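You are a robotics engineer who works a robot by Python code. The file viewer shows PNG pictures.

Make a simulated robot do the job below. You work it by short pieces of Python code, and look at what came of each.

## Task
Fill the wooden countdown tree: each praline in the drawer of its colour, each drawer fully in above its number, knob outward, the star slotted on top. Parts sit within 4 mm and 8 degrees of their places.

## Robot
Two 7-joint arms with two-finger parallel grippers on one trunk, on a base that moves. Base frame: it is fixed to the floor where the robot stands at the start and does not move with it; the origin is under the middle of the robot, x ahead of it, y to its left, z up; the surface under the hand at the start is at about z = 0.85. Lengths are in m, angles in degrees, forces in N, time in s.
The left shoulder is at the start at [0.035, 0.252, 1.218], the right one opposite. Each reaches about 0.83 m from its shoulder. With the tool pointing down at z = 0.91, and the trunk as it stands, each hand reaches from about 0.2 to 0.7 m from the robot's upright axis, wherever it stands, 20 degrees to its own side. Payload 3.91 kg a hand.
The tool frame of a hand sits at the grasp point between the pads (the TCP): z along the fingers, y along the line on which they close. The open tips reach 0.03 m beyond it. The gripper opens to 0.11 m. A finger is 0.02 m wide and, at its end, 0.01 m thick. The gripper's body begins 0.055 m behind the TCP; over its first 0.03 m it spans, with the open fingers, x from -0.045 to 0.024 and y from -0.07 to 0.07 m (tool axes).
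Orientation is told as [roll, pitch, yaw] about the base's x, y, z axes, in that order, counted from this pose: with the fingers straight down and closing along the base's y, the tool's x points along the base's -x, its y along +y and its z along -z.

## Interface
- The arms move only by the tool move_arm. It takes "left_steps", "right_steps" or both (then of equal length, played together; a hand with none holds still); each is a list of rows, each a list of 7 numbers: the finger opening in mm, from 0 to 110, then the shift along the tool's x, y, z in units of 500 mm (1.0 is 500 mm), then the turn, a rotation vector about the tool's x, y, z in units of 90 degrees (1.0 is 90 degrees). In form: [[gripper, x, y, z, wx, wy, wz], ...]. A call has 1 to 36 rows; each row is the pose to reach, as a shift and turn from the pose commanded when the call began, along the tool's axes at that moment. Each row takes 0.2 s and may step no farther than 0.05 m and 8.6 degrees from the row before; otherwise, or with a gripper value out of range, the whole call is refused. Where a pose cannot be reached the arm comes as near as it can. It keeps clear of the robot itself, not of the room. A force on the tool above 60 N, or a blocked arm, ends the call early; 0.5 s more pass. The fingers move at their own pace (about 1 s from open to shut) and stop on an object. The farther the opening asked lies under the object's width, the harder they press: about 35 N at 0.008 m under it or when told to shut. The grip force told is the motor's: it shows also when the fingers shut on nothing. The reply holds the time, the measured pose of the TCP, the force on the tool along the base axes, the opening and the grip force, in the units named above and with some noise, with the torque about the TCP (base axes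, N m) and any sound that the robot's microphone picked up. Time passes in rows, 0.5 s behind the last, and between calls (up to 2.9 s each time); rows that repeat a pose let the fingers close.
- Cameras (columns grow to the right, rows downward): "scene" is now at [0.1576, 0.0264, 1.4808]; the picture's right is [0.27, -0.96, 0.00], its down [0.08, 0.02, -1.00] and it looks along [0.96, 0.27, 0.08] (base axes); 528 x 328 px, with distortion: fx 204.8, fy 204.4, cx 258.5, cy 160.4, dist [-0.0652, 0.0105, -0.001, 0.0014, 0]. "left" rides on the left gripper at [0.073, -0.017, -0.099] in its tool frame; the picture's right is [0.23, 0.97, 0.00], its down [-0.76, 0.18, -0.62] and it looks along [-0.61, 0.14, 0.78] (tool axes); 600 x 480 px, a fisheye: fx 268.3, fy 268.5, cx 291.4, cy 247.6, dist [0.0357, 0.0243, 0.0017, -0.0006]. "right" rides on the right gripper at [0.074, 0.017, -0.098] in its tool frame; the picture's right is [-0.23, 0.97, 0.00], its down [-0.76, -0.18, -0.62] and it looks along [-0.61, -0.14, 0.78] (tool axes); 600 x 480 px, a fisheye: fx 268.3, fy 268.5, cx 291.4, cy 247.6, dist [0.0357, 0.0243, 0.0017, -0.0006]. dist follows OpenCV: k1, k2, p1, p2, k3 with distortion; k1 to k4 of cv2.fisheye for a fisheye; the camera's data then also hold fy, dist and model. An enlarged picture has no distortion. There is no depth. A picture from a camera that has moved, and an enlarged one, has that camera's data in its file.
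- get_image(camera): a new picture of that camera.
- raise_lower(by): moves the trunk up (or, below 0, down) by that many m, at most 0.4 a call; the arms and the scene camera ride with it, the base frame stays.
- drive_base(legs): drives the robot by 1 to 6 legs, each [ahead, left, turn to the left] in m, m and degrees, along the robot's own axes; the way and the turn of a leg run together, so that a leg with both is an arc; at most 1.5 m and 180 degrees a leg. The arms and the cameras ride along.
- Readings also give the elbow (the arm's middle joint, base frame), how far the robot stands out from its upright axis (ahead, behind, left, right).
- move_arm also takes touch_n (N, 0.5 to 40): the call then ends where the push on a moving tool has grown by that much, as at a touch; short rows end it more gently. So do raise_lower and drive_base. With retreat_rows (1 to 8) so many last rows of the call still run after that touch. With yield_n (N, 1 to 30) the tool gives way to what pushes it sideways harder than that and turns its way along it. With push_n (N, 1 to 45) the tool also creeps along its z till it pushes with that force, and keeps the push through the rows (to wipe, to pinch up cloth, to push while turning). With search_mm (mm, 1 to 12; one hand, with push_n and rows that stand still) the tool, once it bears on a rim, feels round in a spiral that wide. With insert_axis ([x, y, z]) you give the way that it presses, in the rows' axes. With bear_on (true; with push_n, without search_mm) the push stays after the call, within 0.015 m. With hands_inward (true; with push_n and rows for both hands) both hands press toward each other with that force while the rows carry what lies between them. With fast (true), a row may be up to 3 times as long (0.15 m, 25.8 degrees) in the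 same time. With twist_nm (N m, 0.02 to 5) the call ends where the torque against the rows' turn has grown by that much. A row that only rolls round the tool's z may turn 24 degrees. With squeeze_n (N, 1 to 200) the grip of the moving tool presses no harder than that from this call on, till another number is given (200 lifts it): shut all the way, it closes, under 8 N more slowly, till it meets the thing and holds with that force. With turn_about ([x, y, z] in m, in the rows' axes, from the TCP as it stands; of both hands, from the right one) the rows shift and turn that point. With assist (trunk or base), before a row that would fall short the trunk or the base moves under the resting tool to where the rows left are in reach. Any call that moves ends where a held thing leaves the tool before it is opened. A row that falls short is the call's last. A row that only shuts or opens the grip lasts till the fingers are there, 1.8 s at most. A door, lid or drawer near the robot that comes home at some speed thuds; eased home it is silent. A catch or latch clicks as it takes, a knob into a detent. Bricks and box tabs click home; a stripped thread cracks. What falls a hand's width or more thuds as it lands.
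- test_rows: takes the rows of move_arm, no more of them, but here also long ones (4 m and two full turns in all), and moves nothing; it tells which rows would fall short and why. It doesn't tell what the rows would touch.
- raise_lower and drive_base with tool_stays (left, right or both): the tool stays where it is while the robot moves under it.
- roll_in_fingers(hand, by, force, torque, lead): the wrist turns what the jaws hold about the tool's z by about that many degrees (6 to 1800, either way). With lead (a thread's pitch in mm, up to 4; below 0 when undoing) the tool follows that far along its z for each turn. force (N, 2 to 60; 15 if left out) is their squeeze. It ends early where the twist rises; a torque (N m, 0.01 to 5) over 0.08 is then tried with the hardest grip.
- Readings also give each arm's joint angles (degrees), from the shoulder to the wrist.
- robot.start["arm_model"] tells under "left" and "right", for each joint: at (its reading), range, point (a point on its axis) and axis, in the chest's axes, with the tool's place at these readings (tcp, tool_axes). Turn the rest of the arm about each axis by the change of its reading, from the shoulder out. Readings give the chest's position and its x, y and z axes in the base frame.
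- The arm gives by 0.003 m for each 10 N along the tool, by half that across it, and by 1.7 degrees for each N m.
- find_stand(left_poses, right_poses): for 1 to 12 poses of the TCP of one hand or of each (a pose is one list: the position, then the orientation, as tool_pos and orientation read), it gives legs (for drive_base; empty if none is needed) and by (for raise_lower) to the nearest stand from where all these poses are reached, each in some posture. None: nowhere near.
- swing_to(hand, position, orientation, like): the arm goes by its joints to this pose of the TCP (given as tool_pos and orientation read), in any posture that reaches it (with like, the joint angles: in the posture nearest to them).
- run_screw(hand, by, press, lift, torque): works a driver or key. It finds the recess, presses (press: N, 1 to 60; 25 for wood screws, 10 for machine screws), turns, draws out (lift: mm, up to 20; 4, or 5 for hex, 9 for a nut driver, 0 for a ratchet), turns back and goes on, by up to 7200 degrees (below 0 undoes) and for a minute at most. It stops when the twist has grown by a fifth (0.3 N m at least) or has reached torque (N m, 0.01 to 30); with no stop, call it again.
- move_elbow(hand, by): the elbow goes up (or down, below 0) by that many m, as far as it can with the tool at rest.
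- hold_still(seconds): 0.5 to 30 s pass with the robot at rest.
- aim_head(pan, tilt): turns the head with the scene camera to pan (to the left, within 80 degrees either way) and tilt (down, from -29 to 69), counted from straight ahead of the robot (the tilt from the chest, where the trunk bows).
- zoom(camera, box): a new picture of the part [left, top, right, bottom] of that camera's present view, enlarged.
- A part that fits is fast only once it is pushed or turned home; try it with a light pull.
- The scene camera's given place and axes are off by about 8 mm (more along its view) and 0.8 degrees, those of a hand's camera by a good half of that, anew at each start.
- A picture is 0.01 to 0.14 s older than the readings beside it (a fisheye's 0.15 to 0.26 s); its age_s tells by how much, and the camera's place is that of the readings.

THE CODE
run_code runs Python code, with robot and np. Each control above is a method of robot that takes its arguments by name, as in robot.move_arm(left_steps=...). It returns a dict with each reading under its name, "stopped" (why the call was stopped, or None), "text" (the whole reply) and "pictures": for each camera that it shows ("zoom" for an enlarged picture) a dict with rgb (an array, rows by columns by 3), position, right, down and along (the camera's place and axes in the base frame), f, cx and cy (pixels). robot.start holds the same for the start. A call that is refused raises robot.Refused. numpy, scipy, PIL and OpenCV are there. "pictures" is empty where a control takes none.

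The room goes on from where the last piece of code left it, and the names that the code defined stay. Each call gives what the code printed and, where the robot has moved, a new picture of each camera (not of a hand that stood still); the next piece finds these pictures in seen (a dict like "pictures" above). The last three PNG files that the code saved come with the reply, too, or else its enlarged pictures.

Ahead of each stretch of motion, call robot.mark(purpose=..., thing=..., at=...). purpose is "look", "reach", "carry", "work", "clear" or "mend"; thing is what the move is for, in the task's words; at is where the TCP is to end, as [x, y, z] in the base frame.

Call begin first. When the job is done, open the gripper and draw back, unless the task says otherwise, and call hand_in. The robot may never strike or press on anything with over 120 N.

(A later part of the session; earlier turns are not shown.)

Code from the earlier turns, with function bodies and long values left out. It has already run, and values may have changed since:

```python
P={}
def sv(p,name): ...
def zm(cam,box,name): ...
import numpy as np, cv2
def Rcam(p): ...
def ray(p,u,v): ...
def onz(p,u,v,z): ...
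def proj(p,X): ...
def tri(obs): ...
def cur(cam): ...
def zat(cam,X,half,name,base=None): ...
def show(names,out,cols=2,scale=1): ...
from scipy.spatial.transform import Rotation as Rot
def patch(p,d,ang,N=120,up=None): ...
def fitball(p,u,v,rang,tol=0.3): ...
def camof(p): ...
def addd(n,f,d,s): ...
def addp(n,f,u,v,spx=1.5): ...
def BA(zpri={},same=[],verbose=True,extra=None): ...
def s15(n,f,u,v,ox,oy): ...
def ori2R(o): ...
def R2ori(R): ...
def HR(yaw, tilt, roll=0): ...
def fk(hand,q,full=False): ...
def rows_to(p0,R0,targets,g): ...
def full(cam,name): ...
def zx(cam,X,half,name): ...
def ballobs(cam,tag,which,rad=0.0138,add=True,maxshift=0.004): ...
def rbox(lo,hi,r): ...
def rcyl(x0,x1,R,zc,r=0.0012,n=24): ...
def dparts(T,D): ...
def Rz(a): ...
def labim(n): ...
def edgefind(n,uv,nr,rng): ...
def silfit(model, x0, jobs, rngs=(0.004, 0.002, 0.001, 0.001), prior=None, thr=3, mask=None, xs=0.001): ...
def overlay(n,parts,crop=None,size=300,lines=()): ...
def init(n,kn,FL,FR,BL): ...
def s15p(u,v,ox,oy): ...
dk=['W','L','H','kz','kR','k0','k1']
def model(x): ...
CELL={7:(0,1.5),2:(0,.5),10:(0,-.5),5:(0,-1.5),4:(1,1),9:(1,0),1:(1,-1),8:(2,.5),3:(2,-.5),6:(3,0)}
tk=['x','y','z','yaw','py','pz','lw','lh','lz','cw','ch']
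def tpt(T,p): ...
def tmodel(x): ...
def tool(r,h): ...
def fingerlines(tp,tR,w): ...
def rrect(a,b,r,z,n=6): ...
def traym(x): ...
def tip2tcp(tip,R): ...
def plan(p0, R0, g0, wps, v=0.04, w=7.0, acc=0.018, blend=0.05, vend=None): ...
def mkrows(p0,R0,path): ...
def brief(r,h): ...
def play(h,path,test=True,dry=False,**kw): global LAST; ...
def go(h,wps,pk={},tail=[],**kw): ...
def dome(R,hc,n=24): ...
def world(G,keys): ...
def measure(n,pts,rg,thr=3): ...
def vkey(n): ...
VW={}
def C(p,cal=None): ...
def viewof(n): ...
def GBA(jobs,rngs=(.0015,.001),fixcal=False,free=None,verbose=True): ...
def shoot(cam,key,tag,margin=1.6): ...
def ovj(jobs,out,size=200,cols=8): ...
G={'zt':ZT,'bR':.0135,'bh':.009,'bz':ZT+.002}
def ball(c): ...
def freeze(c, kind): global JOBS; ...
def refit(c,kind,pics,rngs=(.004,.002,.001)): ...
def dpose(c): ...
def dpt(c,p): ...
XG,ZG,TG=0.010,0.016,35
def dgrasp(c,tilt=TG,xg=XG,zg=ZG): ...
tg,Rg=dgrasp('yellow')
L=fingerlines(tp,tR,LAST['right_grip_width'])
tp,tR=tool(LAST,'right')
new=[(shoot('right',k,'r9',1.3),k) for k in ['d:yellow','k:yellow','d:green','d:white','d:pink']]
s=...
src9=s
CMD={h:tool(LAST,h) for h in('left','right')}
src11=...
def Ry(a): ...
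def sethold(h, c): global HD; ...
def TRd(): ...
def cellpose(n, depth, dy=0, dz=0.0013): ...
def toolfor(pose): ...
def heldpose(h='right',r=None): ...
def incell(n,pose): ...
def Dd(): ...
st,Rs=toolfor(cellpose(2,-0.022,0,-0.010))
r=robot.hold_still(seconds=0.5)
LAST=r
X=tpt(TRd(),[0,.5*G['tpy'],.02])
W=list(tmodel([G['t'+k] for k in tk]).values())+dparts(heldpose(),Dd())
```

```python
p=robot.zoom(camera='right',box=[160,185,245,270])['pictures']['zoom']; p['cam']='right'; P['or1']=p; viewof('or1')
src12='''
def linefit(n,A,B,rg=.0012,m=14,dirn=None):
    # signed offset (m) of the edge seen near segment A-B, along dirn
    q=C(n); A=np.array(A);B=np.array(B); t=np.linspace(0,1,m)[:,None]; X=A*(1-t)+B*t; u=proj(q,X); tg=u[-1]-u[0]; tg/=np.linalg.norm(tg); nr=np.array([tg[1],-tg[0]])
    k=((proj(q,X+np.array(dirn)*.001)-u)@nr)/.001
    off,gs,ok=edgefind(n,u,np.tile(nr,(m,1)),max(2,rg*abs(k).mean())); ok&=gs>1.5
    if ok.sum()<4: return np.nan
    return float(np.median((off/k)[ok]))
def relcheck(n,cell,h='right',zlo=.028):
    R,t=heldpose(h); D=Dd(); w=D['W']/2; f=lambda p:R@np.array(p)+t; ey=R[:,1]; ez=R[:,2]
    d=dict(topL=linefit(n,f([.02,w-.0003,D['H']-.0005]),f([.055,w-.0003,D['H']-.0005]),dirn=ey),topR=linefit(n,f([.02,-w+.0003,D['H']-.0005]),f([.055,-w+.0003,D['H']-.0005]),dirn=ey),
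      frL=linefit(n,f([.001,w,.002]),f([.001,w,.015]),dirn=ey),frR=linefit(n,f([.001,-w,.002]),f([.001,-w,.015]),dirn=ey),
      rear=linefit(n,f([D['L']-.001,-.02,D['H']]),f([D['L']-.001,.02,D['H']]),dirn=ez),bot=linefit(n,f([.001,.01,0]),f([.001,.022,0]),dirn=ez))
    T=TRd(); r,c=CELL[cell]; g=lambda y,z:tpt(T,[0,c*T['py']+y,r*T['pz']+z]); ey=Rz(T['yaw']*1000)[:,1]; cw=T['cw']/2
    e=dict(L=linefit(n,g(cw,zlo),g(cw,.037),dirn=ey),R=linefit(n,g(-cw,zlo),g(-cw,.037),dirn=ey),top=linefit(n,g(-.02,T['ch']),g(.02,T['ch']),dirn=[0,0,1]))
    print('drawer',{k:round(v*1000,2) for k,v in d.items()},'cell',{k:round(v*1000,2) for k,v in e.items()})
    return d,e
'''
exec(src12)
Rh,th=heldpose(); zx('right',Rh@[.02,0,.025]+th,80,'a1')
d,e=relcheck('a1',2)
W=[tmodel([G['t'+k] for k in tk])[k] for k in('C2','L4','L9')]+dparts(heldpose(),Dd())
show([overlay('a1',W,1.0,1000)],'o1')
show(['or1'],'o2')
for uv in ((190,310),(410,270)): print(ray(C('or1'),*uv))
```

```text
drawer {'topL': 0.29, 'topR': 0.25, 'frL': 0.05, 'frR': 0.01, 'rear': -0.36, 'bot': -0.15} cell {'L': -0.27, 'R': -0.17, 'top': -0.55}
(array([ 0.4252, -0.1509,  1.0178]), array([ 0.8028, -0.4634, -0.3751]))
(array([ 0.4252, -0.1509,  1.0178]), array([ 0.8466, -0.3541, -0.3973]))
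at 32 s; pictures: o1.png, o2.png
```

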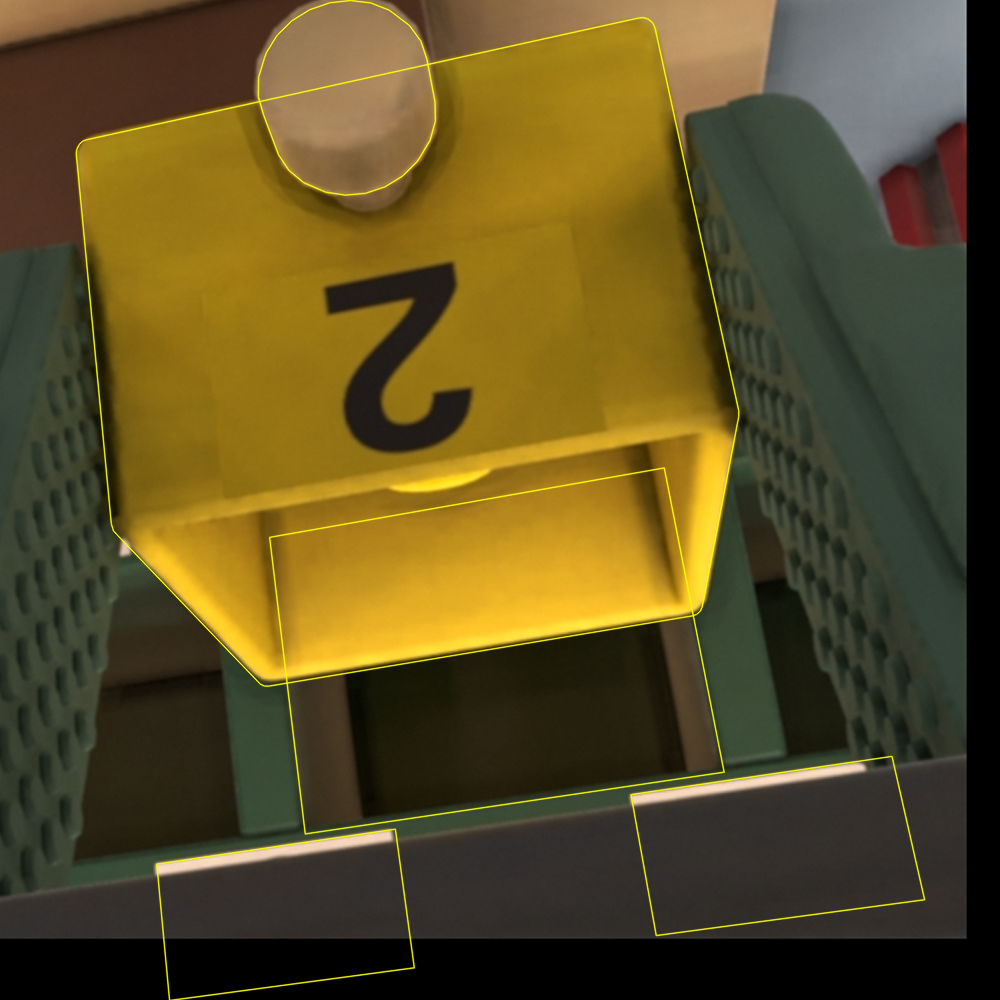

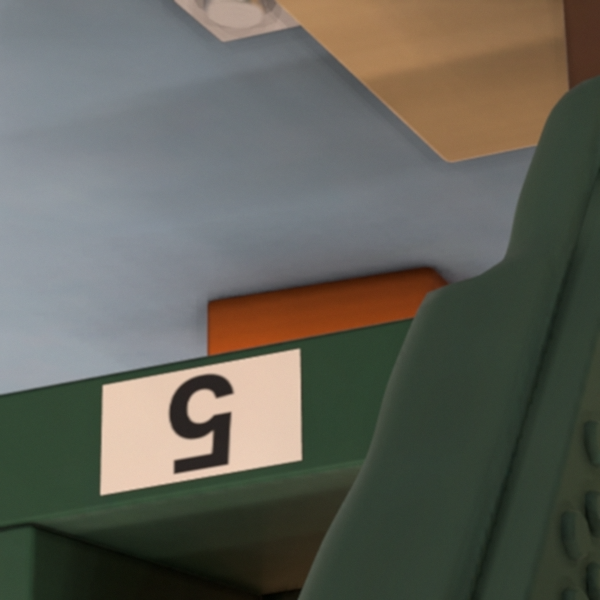

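```python
src13='''
def corr(h,cell,d=None,e=None,vis=None):
    # returns function depth->commanded tool pose, mending tracking and seen offsets
    Rm,tm_=heldpose(h); Rc=CMD[h][1]@HD[0]; tc=CMD[h][0]+CMD[h][1]@HD[1]; L=G['DL']
    if vis is None:
        yf=np.nanmean([d['frL'],d['frR']]); ym=np.nanmean([d['topL'],d['topR']]); yaw=np.clip((ym-yf)/.0365,-.012,.012); yr=yf+yaw*L
        vis=(yr-np.nanmean([e['L'],e['R']]), (d['rear']+.0001)-(e['top']+.00015), yaw*.7)
    print('seen dy,dz,yaw',np.round([vis[0]*1000,vis[1]*1000,np.degrees(vis[2])],2))
    Rt=cellpose(cell,0)[0]
    dpos=(Rm@[L,0,0]+tm_)-(Rc@[L,0,0]+tc)+Rt@[0,vis[0],vis[1]]; dR=Rz(np.degrees(vis[2]))@Rm@Rc.T
    print('total offset at rear',(Rt.T@dpos*1000).round(2),Rot.from_matrix(dR).as_rotvec(degrees=True).round(2))
    def f(depth,dy=0,dz=.0013):
        R,t=cellpose(cell,depth,dy,dz); rear=R@[L,0,0]+t-dpos; R2=dR.T@R
        return toolfor((R2,rear-R2@[L,0,0]))
    return f
'''
exec(src13)
f=corr('right',2,d,e)
a=f(-0.012);b=f(-0.006);c=f(0.035)
robot.mark(purpose="work", thing="yellow drawer", at=list(c[0]))
p0,R0=CMD['right']
path=plan(p0,R0,42,[(a[0],a[1],42,.008),(c[0],c[1],42)],v=.005,acc=.005,vend=.003)
print(len(path))
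r=play('right',path,touch_n=4)
print(incell(2,heldpose()))
```

```text
seen dy,dz,yaw [0.63 0.14 0.27]
total offset at rear [-1.01  0.31 -0.5 ] [-0.24 -0.11  0.19]
14
right t 34.0 pos [0.5596, -0.1532, 0.9901] ori [0.2, -34.7, 2.9] F [-0.1, -0.1, -0.7] T [0.0, -0.01, 0.0] w 0.0496 gf 20.6 
  q [102.0, 54.0, -95.5, 94.8, -119.0, 55.1, -131.9] elb [0.2032, -0.333, 1.1954] out [0.637, 0.28, 0.437, 0.574] stopped stopped in row 8 (right hand): the force on the tool changed by as much as was asked; the commanded pose now lies on the row's line, as far along as the tool got
   ["right joints allow a turn about the tool's z of: [350.0, -40.0]", "stopped in row 8 (right hand): the force on the tool changed by as much as was asked; the commanded pose now lies on the row's line, as far along as the tool got"]
   err mm [-35.5  -2.9  -0.5] deg [-0.09  0.2   0.31]
(array([ 0.27, -1.11,  1.1 ]), array([0.16, 0.3 , 0.11]))
at 34 s; pictures: scene, right
```

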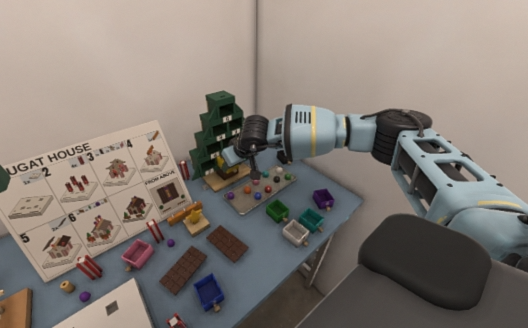

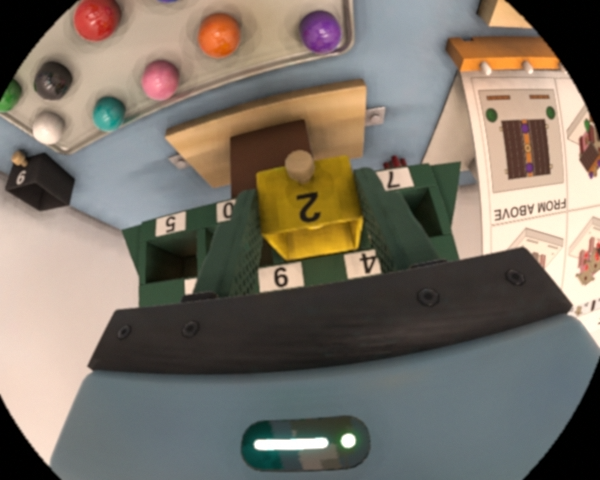

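```python
Rh,th=heldpose(); zx('right',Rh@[.057,0,.034]+th,52,'a1'); zx('left',Rh@[.057,0,.025]+th,40,'a2'); zx('scene',Rh@[.057,0,.025]+th,28,'a3')
W=[tmodel([G['t'+k] for k in tk])[k] for k in('C2',)]+dparts(heldpose(),Dd())[:1]
show([cv2.resize(P['a1']['rgb'],None,fx=1.5,fy=1.5,interpolation=cv2.INTER_CUBIC),overlay('a2',W,1.0,900)],'o1')
show([overlay('a1',W,1.0,900),cv2.resize(P['a3']['rgb'][64:264,164:364],(900,900),interpolation=cv2.INTER_CUBIC)],'o2')
```

```text
at 34 s; pictures: o1.png, o2.png
```

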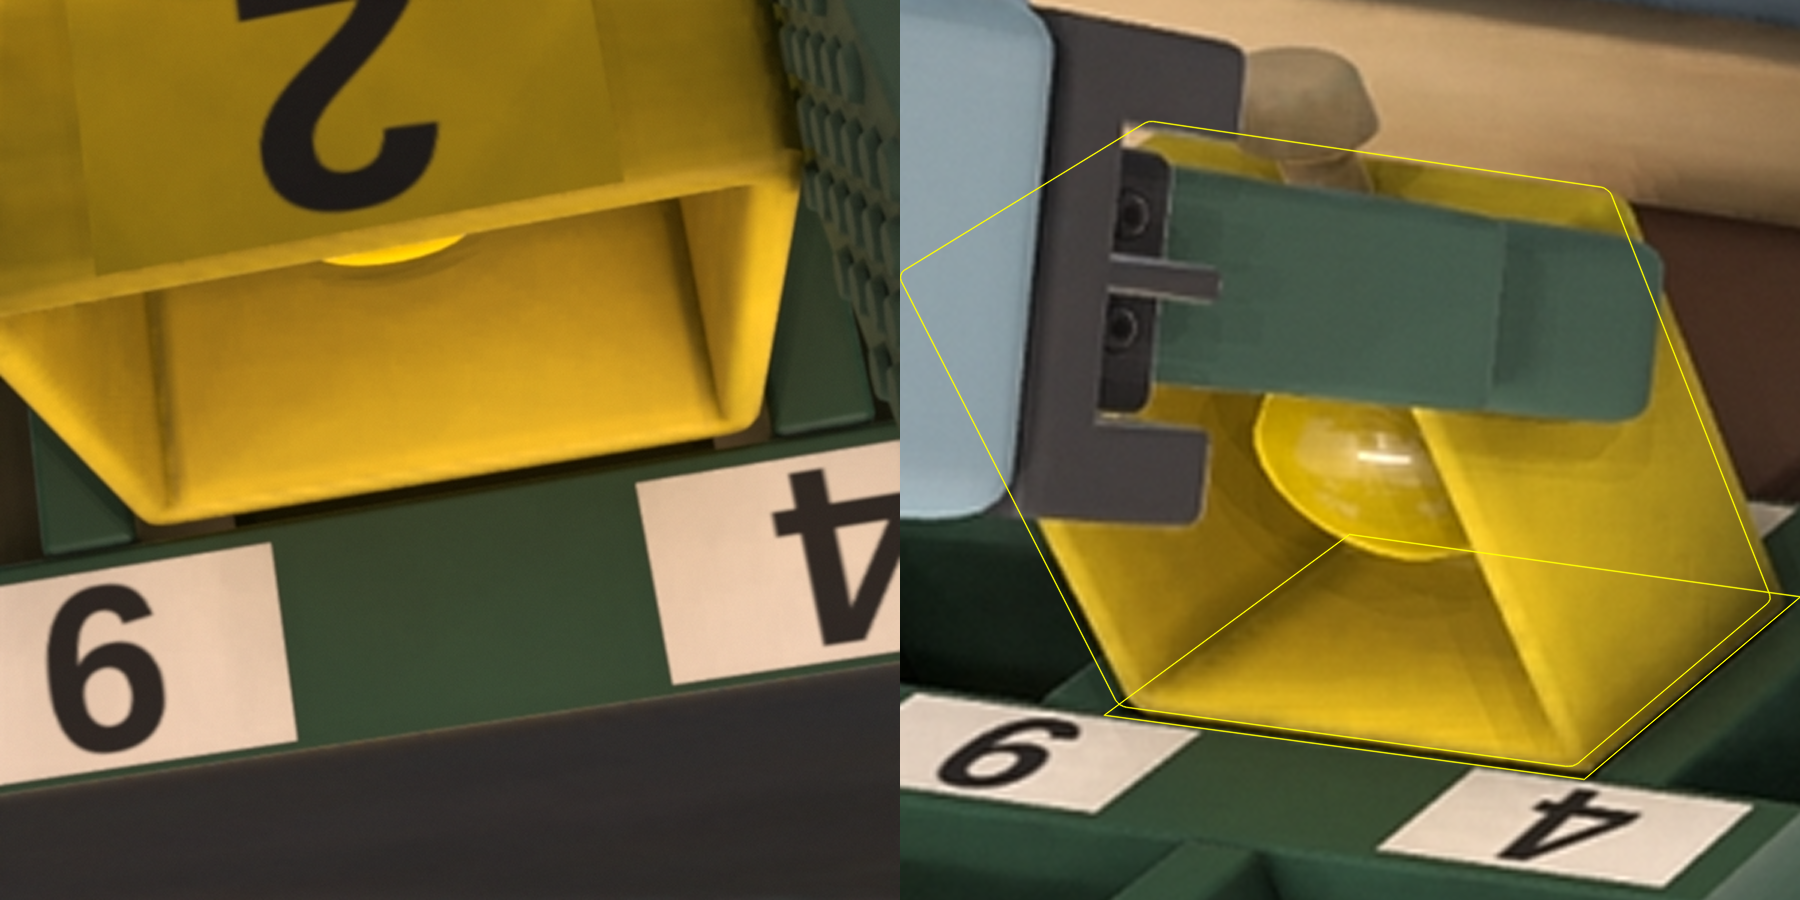

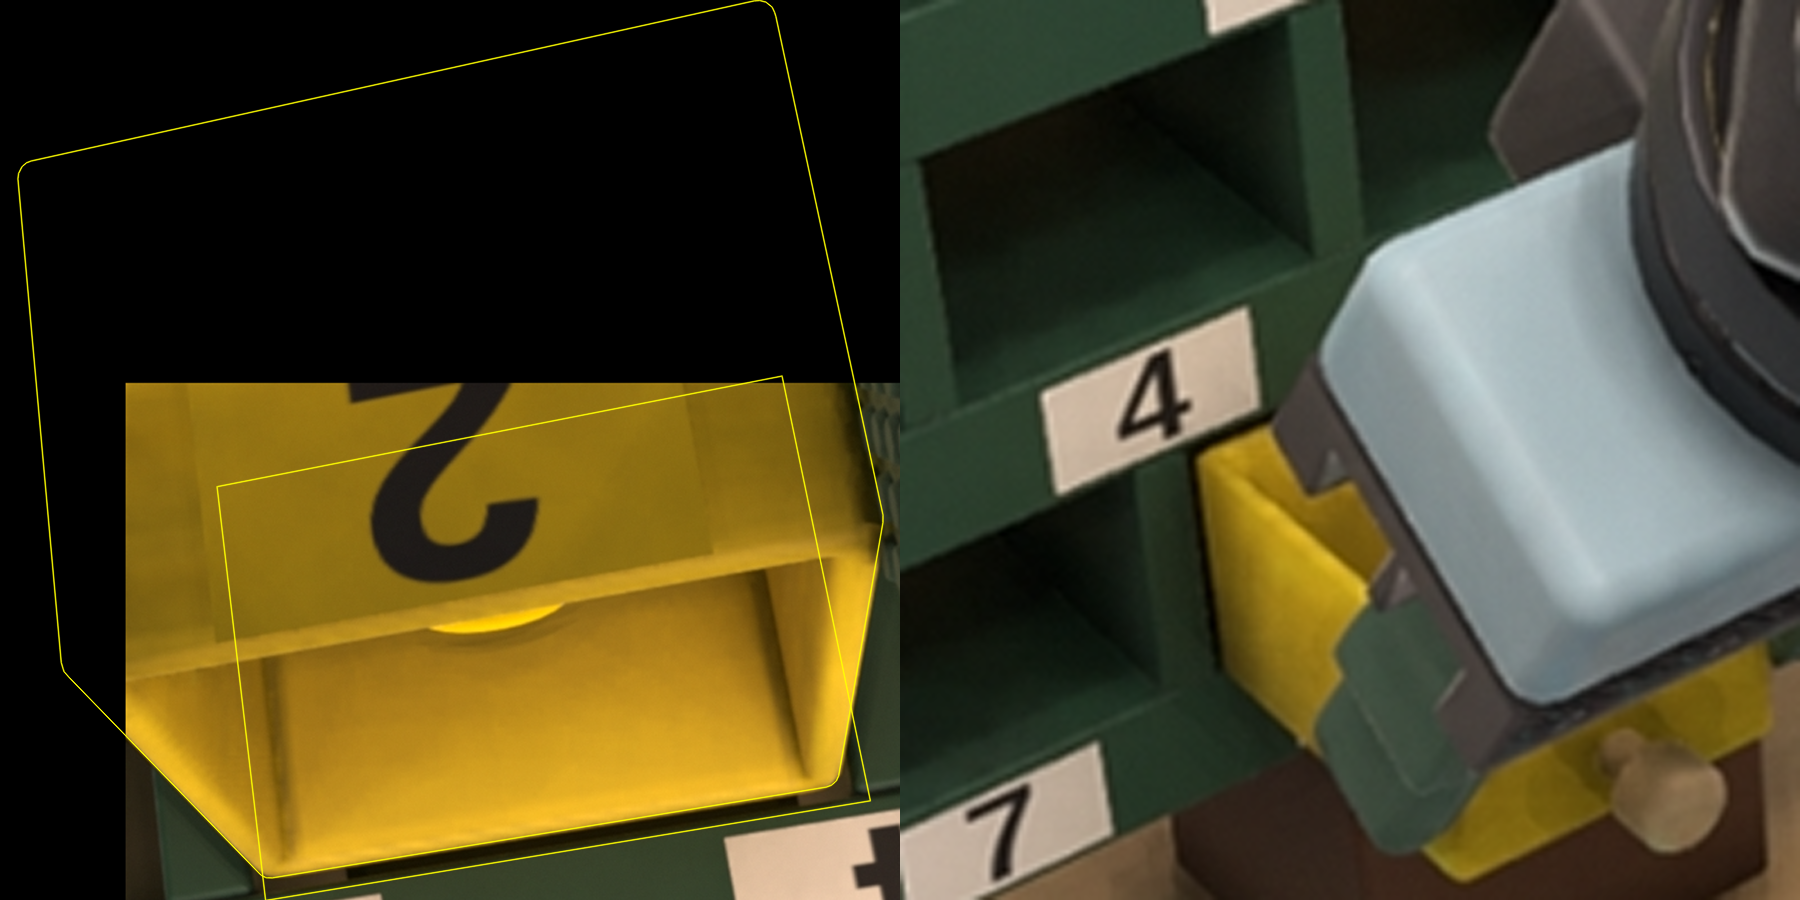

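```python
r=robot.hold_still(seconds=0.5); LAST=r; brief(r,'right'); print(incell(2,heldpose()))
Rh,th=heldpose(); zx('right',Rh@[.03,0,.025]+th,75,'a1'); zx('right',Rh@[.057,0.022,.034]+th,40,'a2');zx('right',Rh@[.057,-0.022,.034]+th,40,'a3')
d,e=relcheck('a1',2,zlo=.0355)
T=TRd()
def rectify(n,y0,y1,z0,z1,s=40000,x=0):
    ys=np.arange(y1,y0,-1/s); zs=np.arange(z1,z0,-1/s); Y,Z=np.meshgrid(ys,zs)
    uv=proj(C(n),tpt(T,np.stack([np.full(Y.size,x),Y.ravel(),Z.ravel()],1))).reshape(*Y.shape,2).astype(np.float32)
    im=cv2.remap(P[n]['rgb'],uv[...,0],uv[...,1],cv2.INTER_CUBIC)
    im=(255*(im/255)**.7).astype(np.uint8)
    im[::int(s/1000),::int(s/1000)]=(255,0,255)
    return im
yc=.5*T['py']
show([rectify('a2',yc+.018,yc+.036,.03,.044),rectify('a3',yc-.036,yc-.018,.03,.044)],'o1')
new=[(shoot('right',k,'r10',1.3),k) for k in ['t:L5','t:L7','t:L4','t:L9','b:purple','b:orange','b:pink','b:teal','b:white','b:black','d:black']]
ovj(new,'o2',size=240,cols=6)
```

```text
right t 34.5 pos [0.5596, -0.1531, 0.9901] ori [0.2, -34.7, 2.9] F [0.1, -0.2, -1.2] T [0.04, 0.0, -0.03] w 0.0496 gf 20.8 
  q [102.0, 54.0, -95.5, 94.8, -119.0, 55.1, -131.9] elb [0.2032, -0.333, 1.1954] out [0.637, 0.28, 0.437, 0.574] stopped None
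(array([ 0.28, -1.01,  1.1 ]), array([0.16, 0.3 , 0.11]))
drawer {'topL': 0.24, 'topR': -0.21, 'frL': -0.22, 'frR': 0.27, 'rear': 0.24, 'bot': 1.1} cell {'L': -0.99, 'R': -0.6, 'top': nan}
at 34 s; pictures: scene, o1.png, o2.png
```

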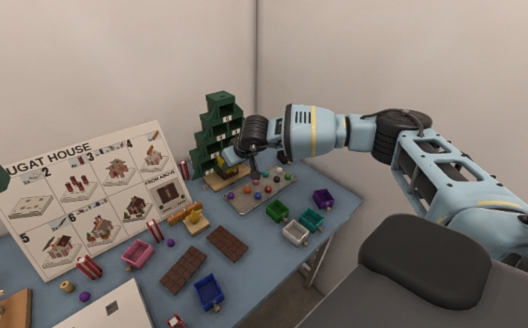

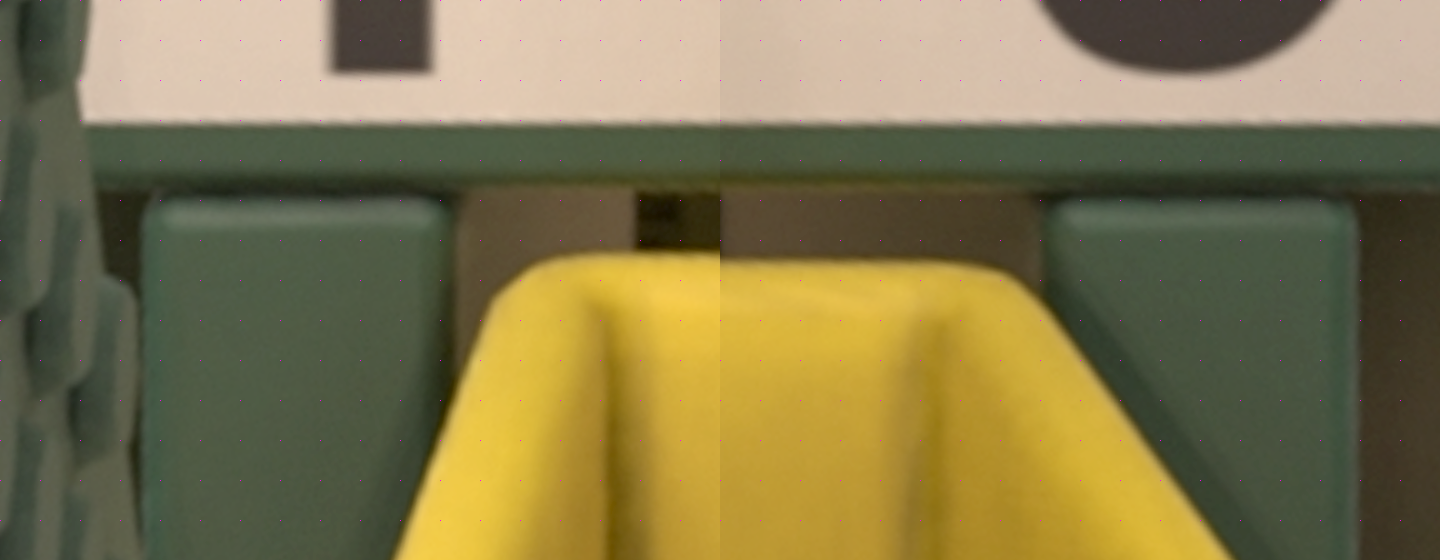

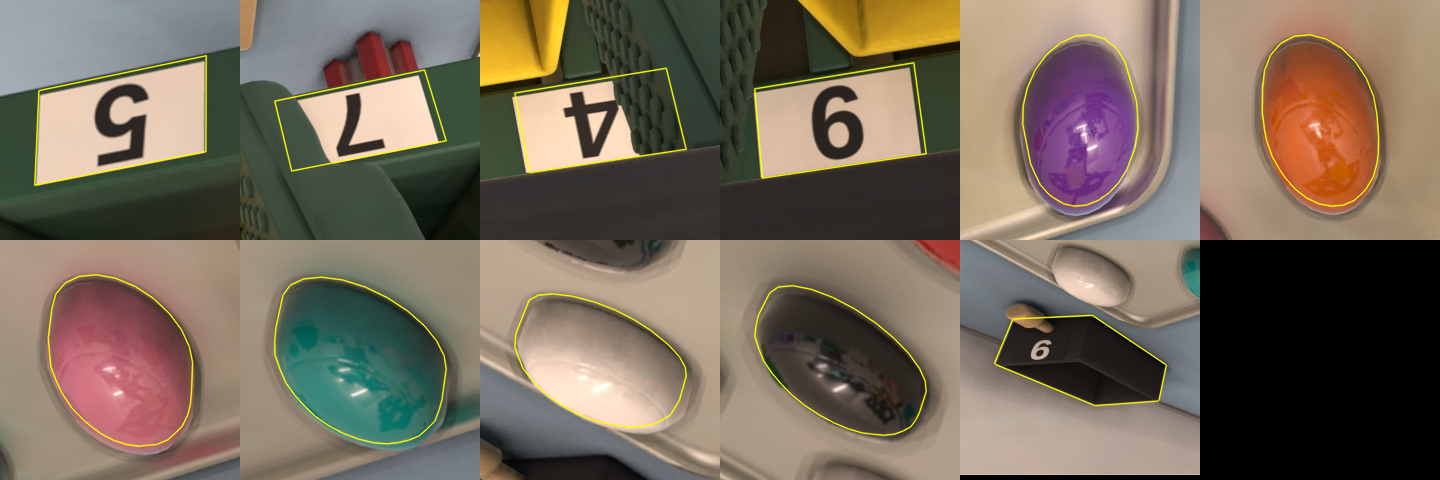

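```python
y5=-1.5*T['py']; y7=1.5*T['py']
zx('right',tpt(T,[0,y5,.01]),50,'a4')
show([rectify('a4',y5-.008,y5+.008,-.022,.045,s=16000),rectify('r3_tC2',yc+.008,yc+.036,-.022,.045,s=16000),rectify('r3_tC7',y7-.036,y7-.008,-.022,.045,s=16000)],'o1',cols=3)
Rh,th=heldpose()
ys=np.arange(.03,-.03,-1/16000); zs=np.arange(.042,-.004,-1/16000); Y,Z=np.meshgrid(ys,zs)
uv=proj(C('a1'),np.stack([np.zeros(Y.size),Y.ravel(),Z.ravel()],1)@Rh.T+th).reshape(*Y.shape,2).astype(np.float32)
im=cv2.remap(P['a1']['rgb'],uv[...,0],uv[...,1],cv2.INTER_CUBIC); im[::16,::16]=(255,0,255); show([im],'o2')
```

```text
at 34 s; pictures: o1.png, o2.png
```

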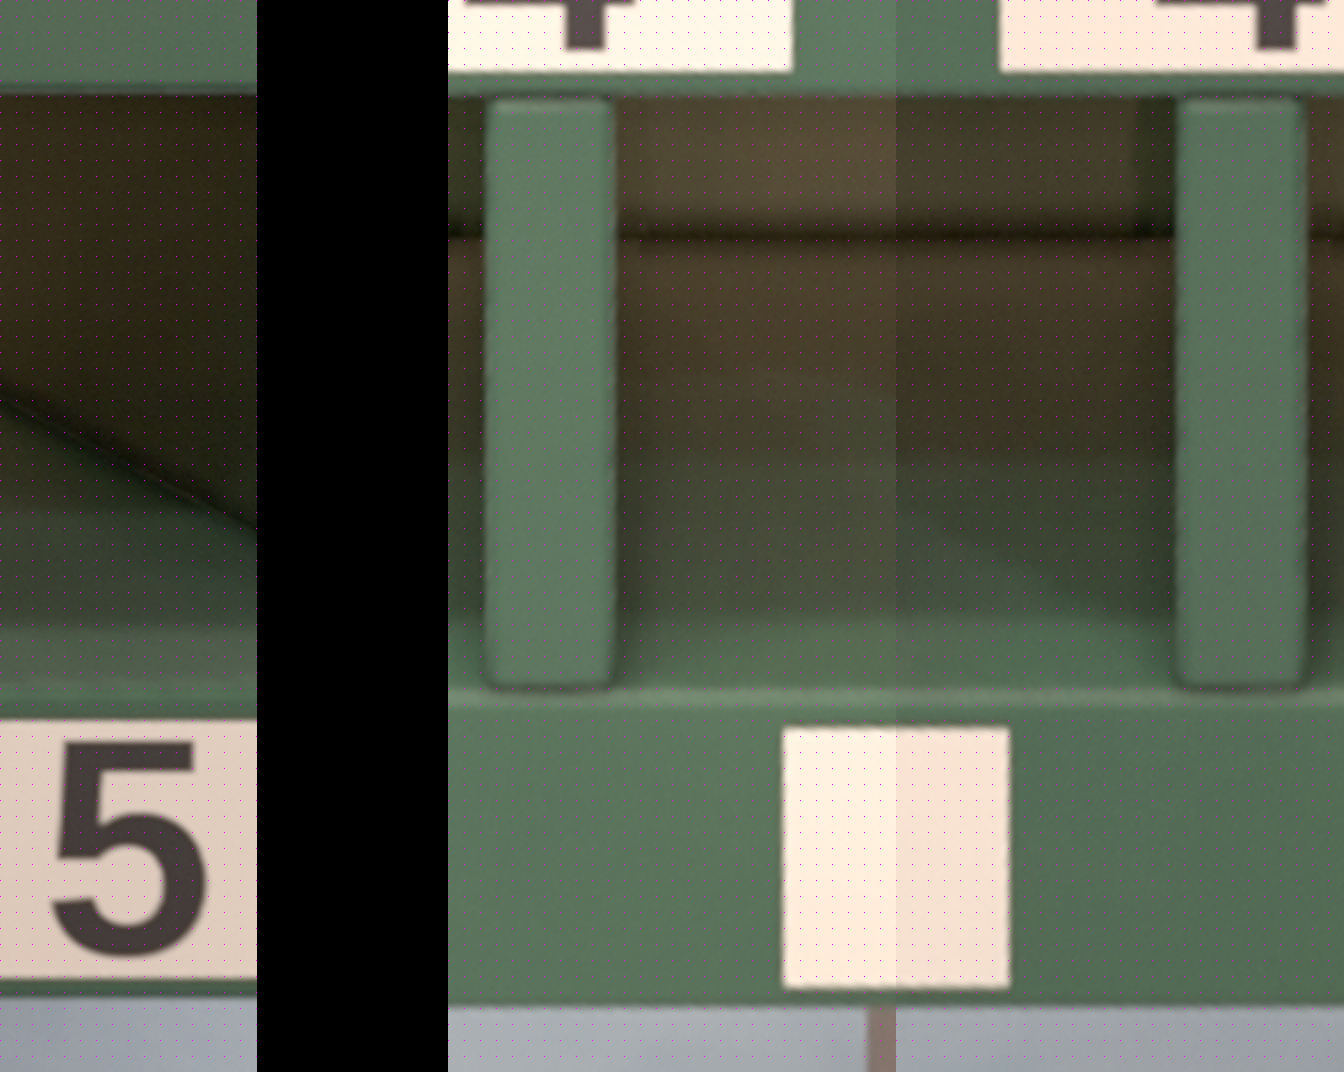

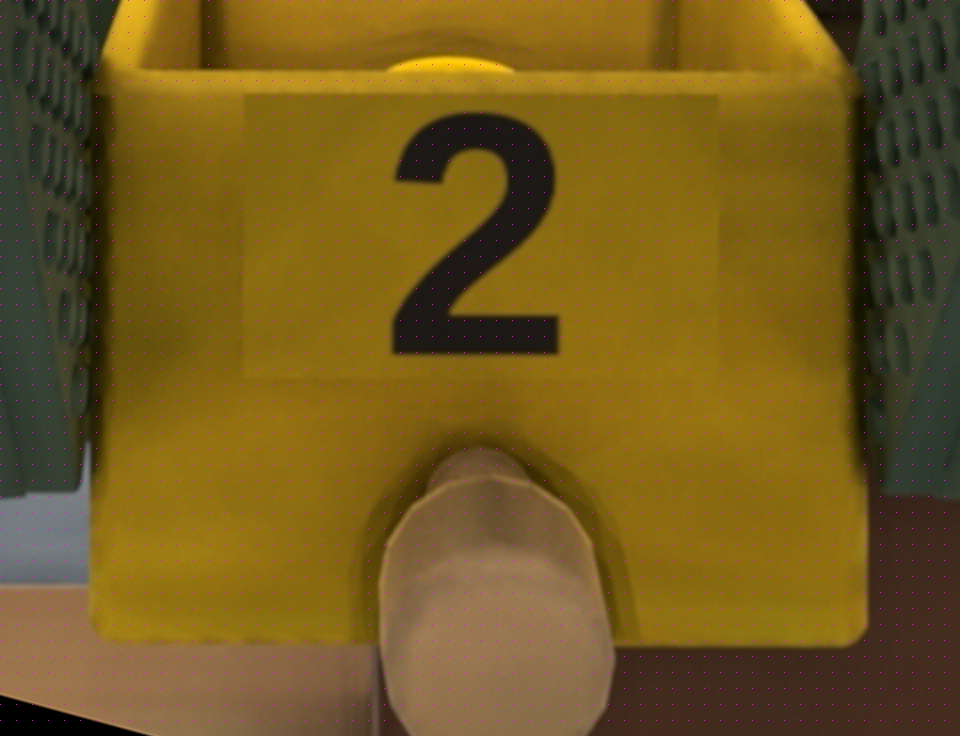

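```python
tp,tR=tool(LAST,'right')
for p in [P['a1'],P['a4'],cur('right'),cur('right'),seen['right']]:
    print(tR.T@(p['position']-tp),(tR.T@Rcam(p))[:,2],(tR.T@Rcam(p))[:,0])
for h in('right','left'):
    tp0,tR0=tool(robot.start,h); p=robot.start['pictures'][h]; print(h,tR0.T@(p['position']-tp0),(tR0.T@Rcam(p))[:,2],(tR0.T@Rcam(p))[:,0])
for n in ['r9_dyellow','a1']:
    p=P[n]; print(n,p['f'],p['cx'],p['cy'],p.get('view'),VW.get(p.get('view')))
def campix(n):
    p=P[n]; N=900; s=np.linspace(-.45,.3,N); X,Y=np.meshgrid(s+.13,s-.05)
    return cv2.remap(p['rgb'],(X*p['f']+p['cx']).astype(np.float32),(Y*p['f']+p['cy']).astype(np.float32),cv2.INTER_CUBIC)
A=campix('r9_dyellow');B=campix('a1')
show([np.dstack([A[...,0],B[...,0],B[...,0]])],'o1')
```

```text
[ 0.0738  0.0176 -0.0976] [-0.6056 -0.1449  0.7824] [-0.2285  0.9735  0.0034]
[ 0.0738  0.0176 -0.0976] [-0.6056 -0.1449  0.7824] [-0.2285  0.9735  0.0034]
[ 0.0738  0.0176 -0.0976] [-0.6056 -0.1449  0.7824] [-0.2285  0.9735  0.0034]
[ 0.0738  0.0176 -0.0976] [-0.6056 -0.1449  0.7824] [-0.2285  0.9735  0.0034]
[ 0.0738  0.0176 -0.0976] [-0.6056 -0.1449  0.7824] [-0.2285  0.9735  0.0034]
right [ 0.0751  0.0171 -0.097 ] [-0.6082 -0.139   0.7816] [-0.2242  0.9745 -0.0012]
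left [ 0.0734 -0.0187 -0.0976] [-0.6073  0.1417  0.7818] [0.2275 0.9738 0.0002]
r9_dyellow 1086.9 197.9 445.8 13 None
a1 998.9 201.3 394.0 None None
at 34 s; pictures: o1.png
```

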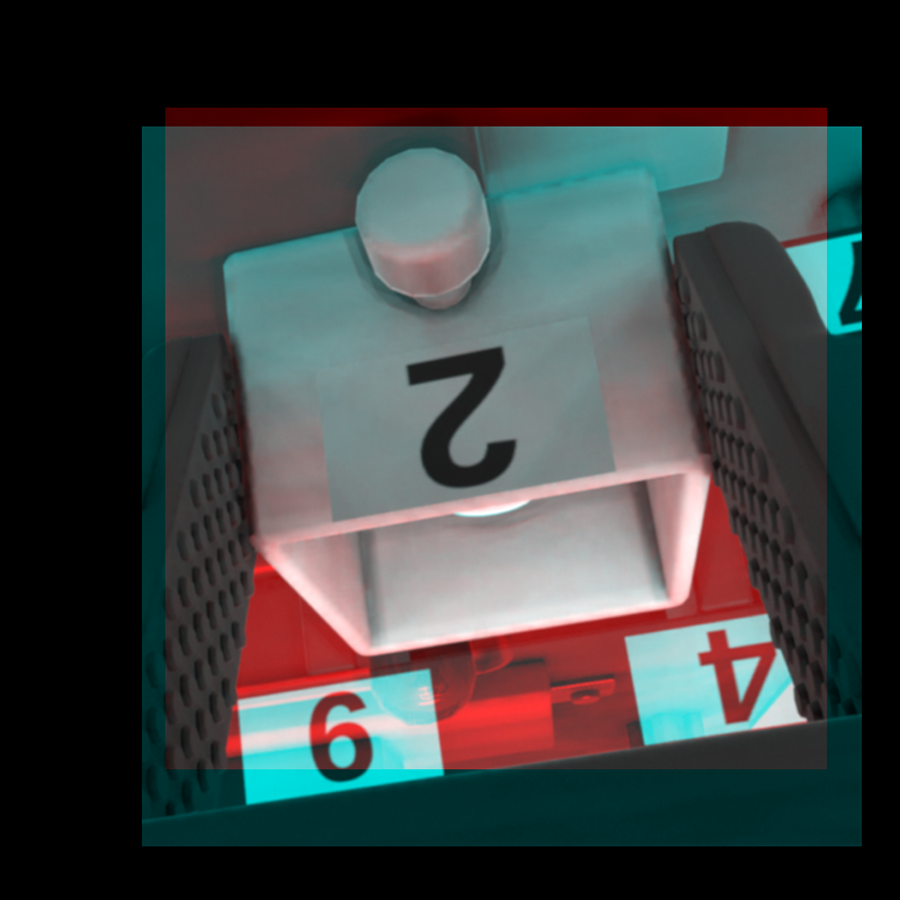

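```python
G['tz']+=.0018; G['tlz']=-.0102; G['tch']=.0371; G['DH']=.0356; G['tcw']=.0512
Rt=cellpose(2,0)[0]; p0,R0=CMD['right']
o=Rt@[0,.0002,.00095]
path=[(p0+o+Rt@[-.001,0,0],R0,42),(p0+o+Rt@[-.001,0,0.0001],R0,42)]+plan(p0+o+Rt@[-.001,0,0],R0,42,[(p0+o+Rt@[.0347,0,0],R0,42)],v=.005,acc=.003,vend=.003)
robot.mark(purpose="work", thing="yellow drawer", at=list(path[-1][0]))
r=play('right',path,touch_n=5)
print(incell(2,heldpose()))
```

```text
right t 37.1 pos [0.5945, -0.1511, 0.9902] ori [0.6, -34.8, 2.3] F [-0.8, 1.3, -0.4] T [-0.02, 0.07, 0.04] w 0.0496 gf 20.4 
  q [101.7, 49.1, -94.5, 85.6, -115.8, 53.6, -136.5] elb [0.2238, -0.3149, 1.1957] out [0.671, 0.28, 0.437, 0.553] stopped None
   ["right joints allow a turn about the tool's z of: [350.0, -40.0]"]
   err mm [ 0.3  0.1 -0.9] deg [ 0.33 -0.08 -0.37]
(array([35.31, -0.97, -0.48]), array([ 0.49,  0.2 , -0.26]))
at 37 s; pictures: scene, right
```

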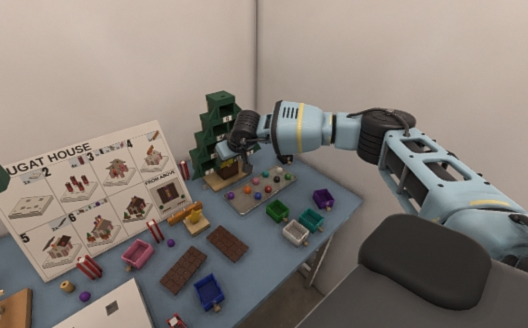

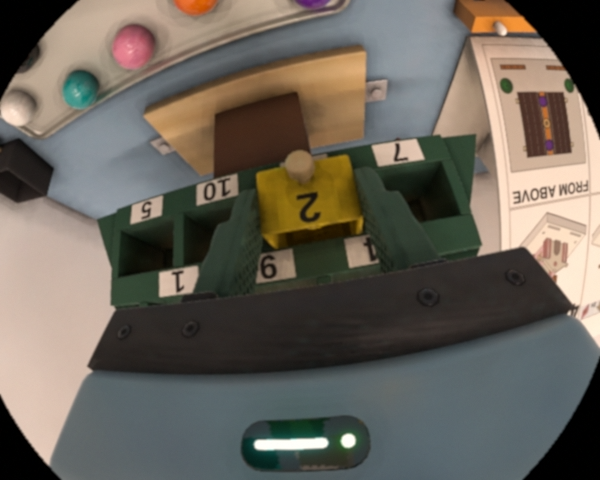

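```python
def pushhome(h,cell,back=.025,over=.008,touch=5,tilt=None):
    Rt=cellpose(cell,0)[0]; ex=Rt[:,0]; p0,R0=CMD[h]
    R1=R0 if tilt is None else Rot.from_rotvec(-Rt[:,1]*np.radians(tilt)).as_matrix()@R0
    cor=lambda p,R:p+R@[-.01,0,.03]
    c0=cor(p0,R0); at=lambda c,R:c-R@[-.01,0,.03]
    sl=lambda t:Rot.from_rotvec(Rot.from_matrix(R1@R0.T).as_rotvec()*t).as_matrix()@R0
    path=[(p0,R0,60)]+[(at(c0-ex*back*t+[0,0,-.003*t],sl(t)),sl(t),60) for t in (.4,.85,1,1.01)]
    path+=[(path[-1][0],R1,25)]
    r=play(h,path)
    T=TRd(); dist=-(Rt.T@(cor(*tool(r,h))-tpt(T,[0,0,0])))[0]; p1=CMD[h][0]
    path=plan(p1,R1,25,[(p1+ex*(dist+over),R1,25)],v=.005,acc=.005,vend=.003)
    r=play(h,path,touch_n=touch)
    print('finger corner past the face by mm',(Rt.T@(cor(*tool(r,h))-tpt(T,[0,0,0])))[0]*1000)
    return r
robot.mark(purpose="work", thing="yellow drawer", at=list(CMD['right'][0]+[.005,0,-.003]))
r=pushhome('right',2)
X=tpt(T,[0,.5*G['tpy'],.02])
zx('right',X,75,'a1');zx('left',X,40,'a2');zx('scene',X,28,'a3')
show(['a1','a2','a3'],'o1',cols=3)
```

```text
right t 40.0 pos [0.5689, -0.1522, 0.9867] ori [0.5, -34.8, 2.3] F [-0.1, -0.5, -0.5] T [-0.01, 0.02, -0.03] w 0.0263 gf 0.0 
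  q [101.3, 52.7, -94.7, 92.3, -118.6, 54.5, -132.7] elb [0.2089, -0.3271, 1.1941] out [0.646, 0.28, 0.437, 0.568] stopped None
   ["right joints allow a turn about the tool's z of: [350.0, -40.0]"]
   err mm [-0.1  0.3 -1.3] deg [ 0.25 -0.09 -0.43]
right t 42.4 pos [0.5991, -0.1504, 0.9873] ori [0.6, -34.8, 2.4] F [-1.4, -0.1, 0.7] T [0.01, 0.0, 0.03] w 0.0252 gf 0.0 
  q [101.0, 48.0, -93.9, 83.6, -115.5, 53.4, -137.6] elb [0.2305, -0.3094, 1.1908] out [0.676, 0.28, 0.437, 0.548] stopped stopped in row 9 (right hand): the force on the tool changed by as much as was asked; the commanded pose now lies on the row's line, as far along as the tool got
   ["right joints allow a turn about the tool's z of: [350.0, -40.0]", "stopped in row 9 (right hand): the force on the tool changed by as much as was asked; the commanded pose now lies on the row's line, as far along as the tool got"]
   err mm [-7.   0.2 -0.7] deg [ 0.33 -0.08 -0.27]
finger corner past the face by mm 1.097056951378276
at 42 s; pictures: scene, right, o1.png
```

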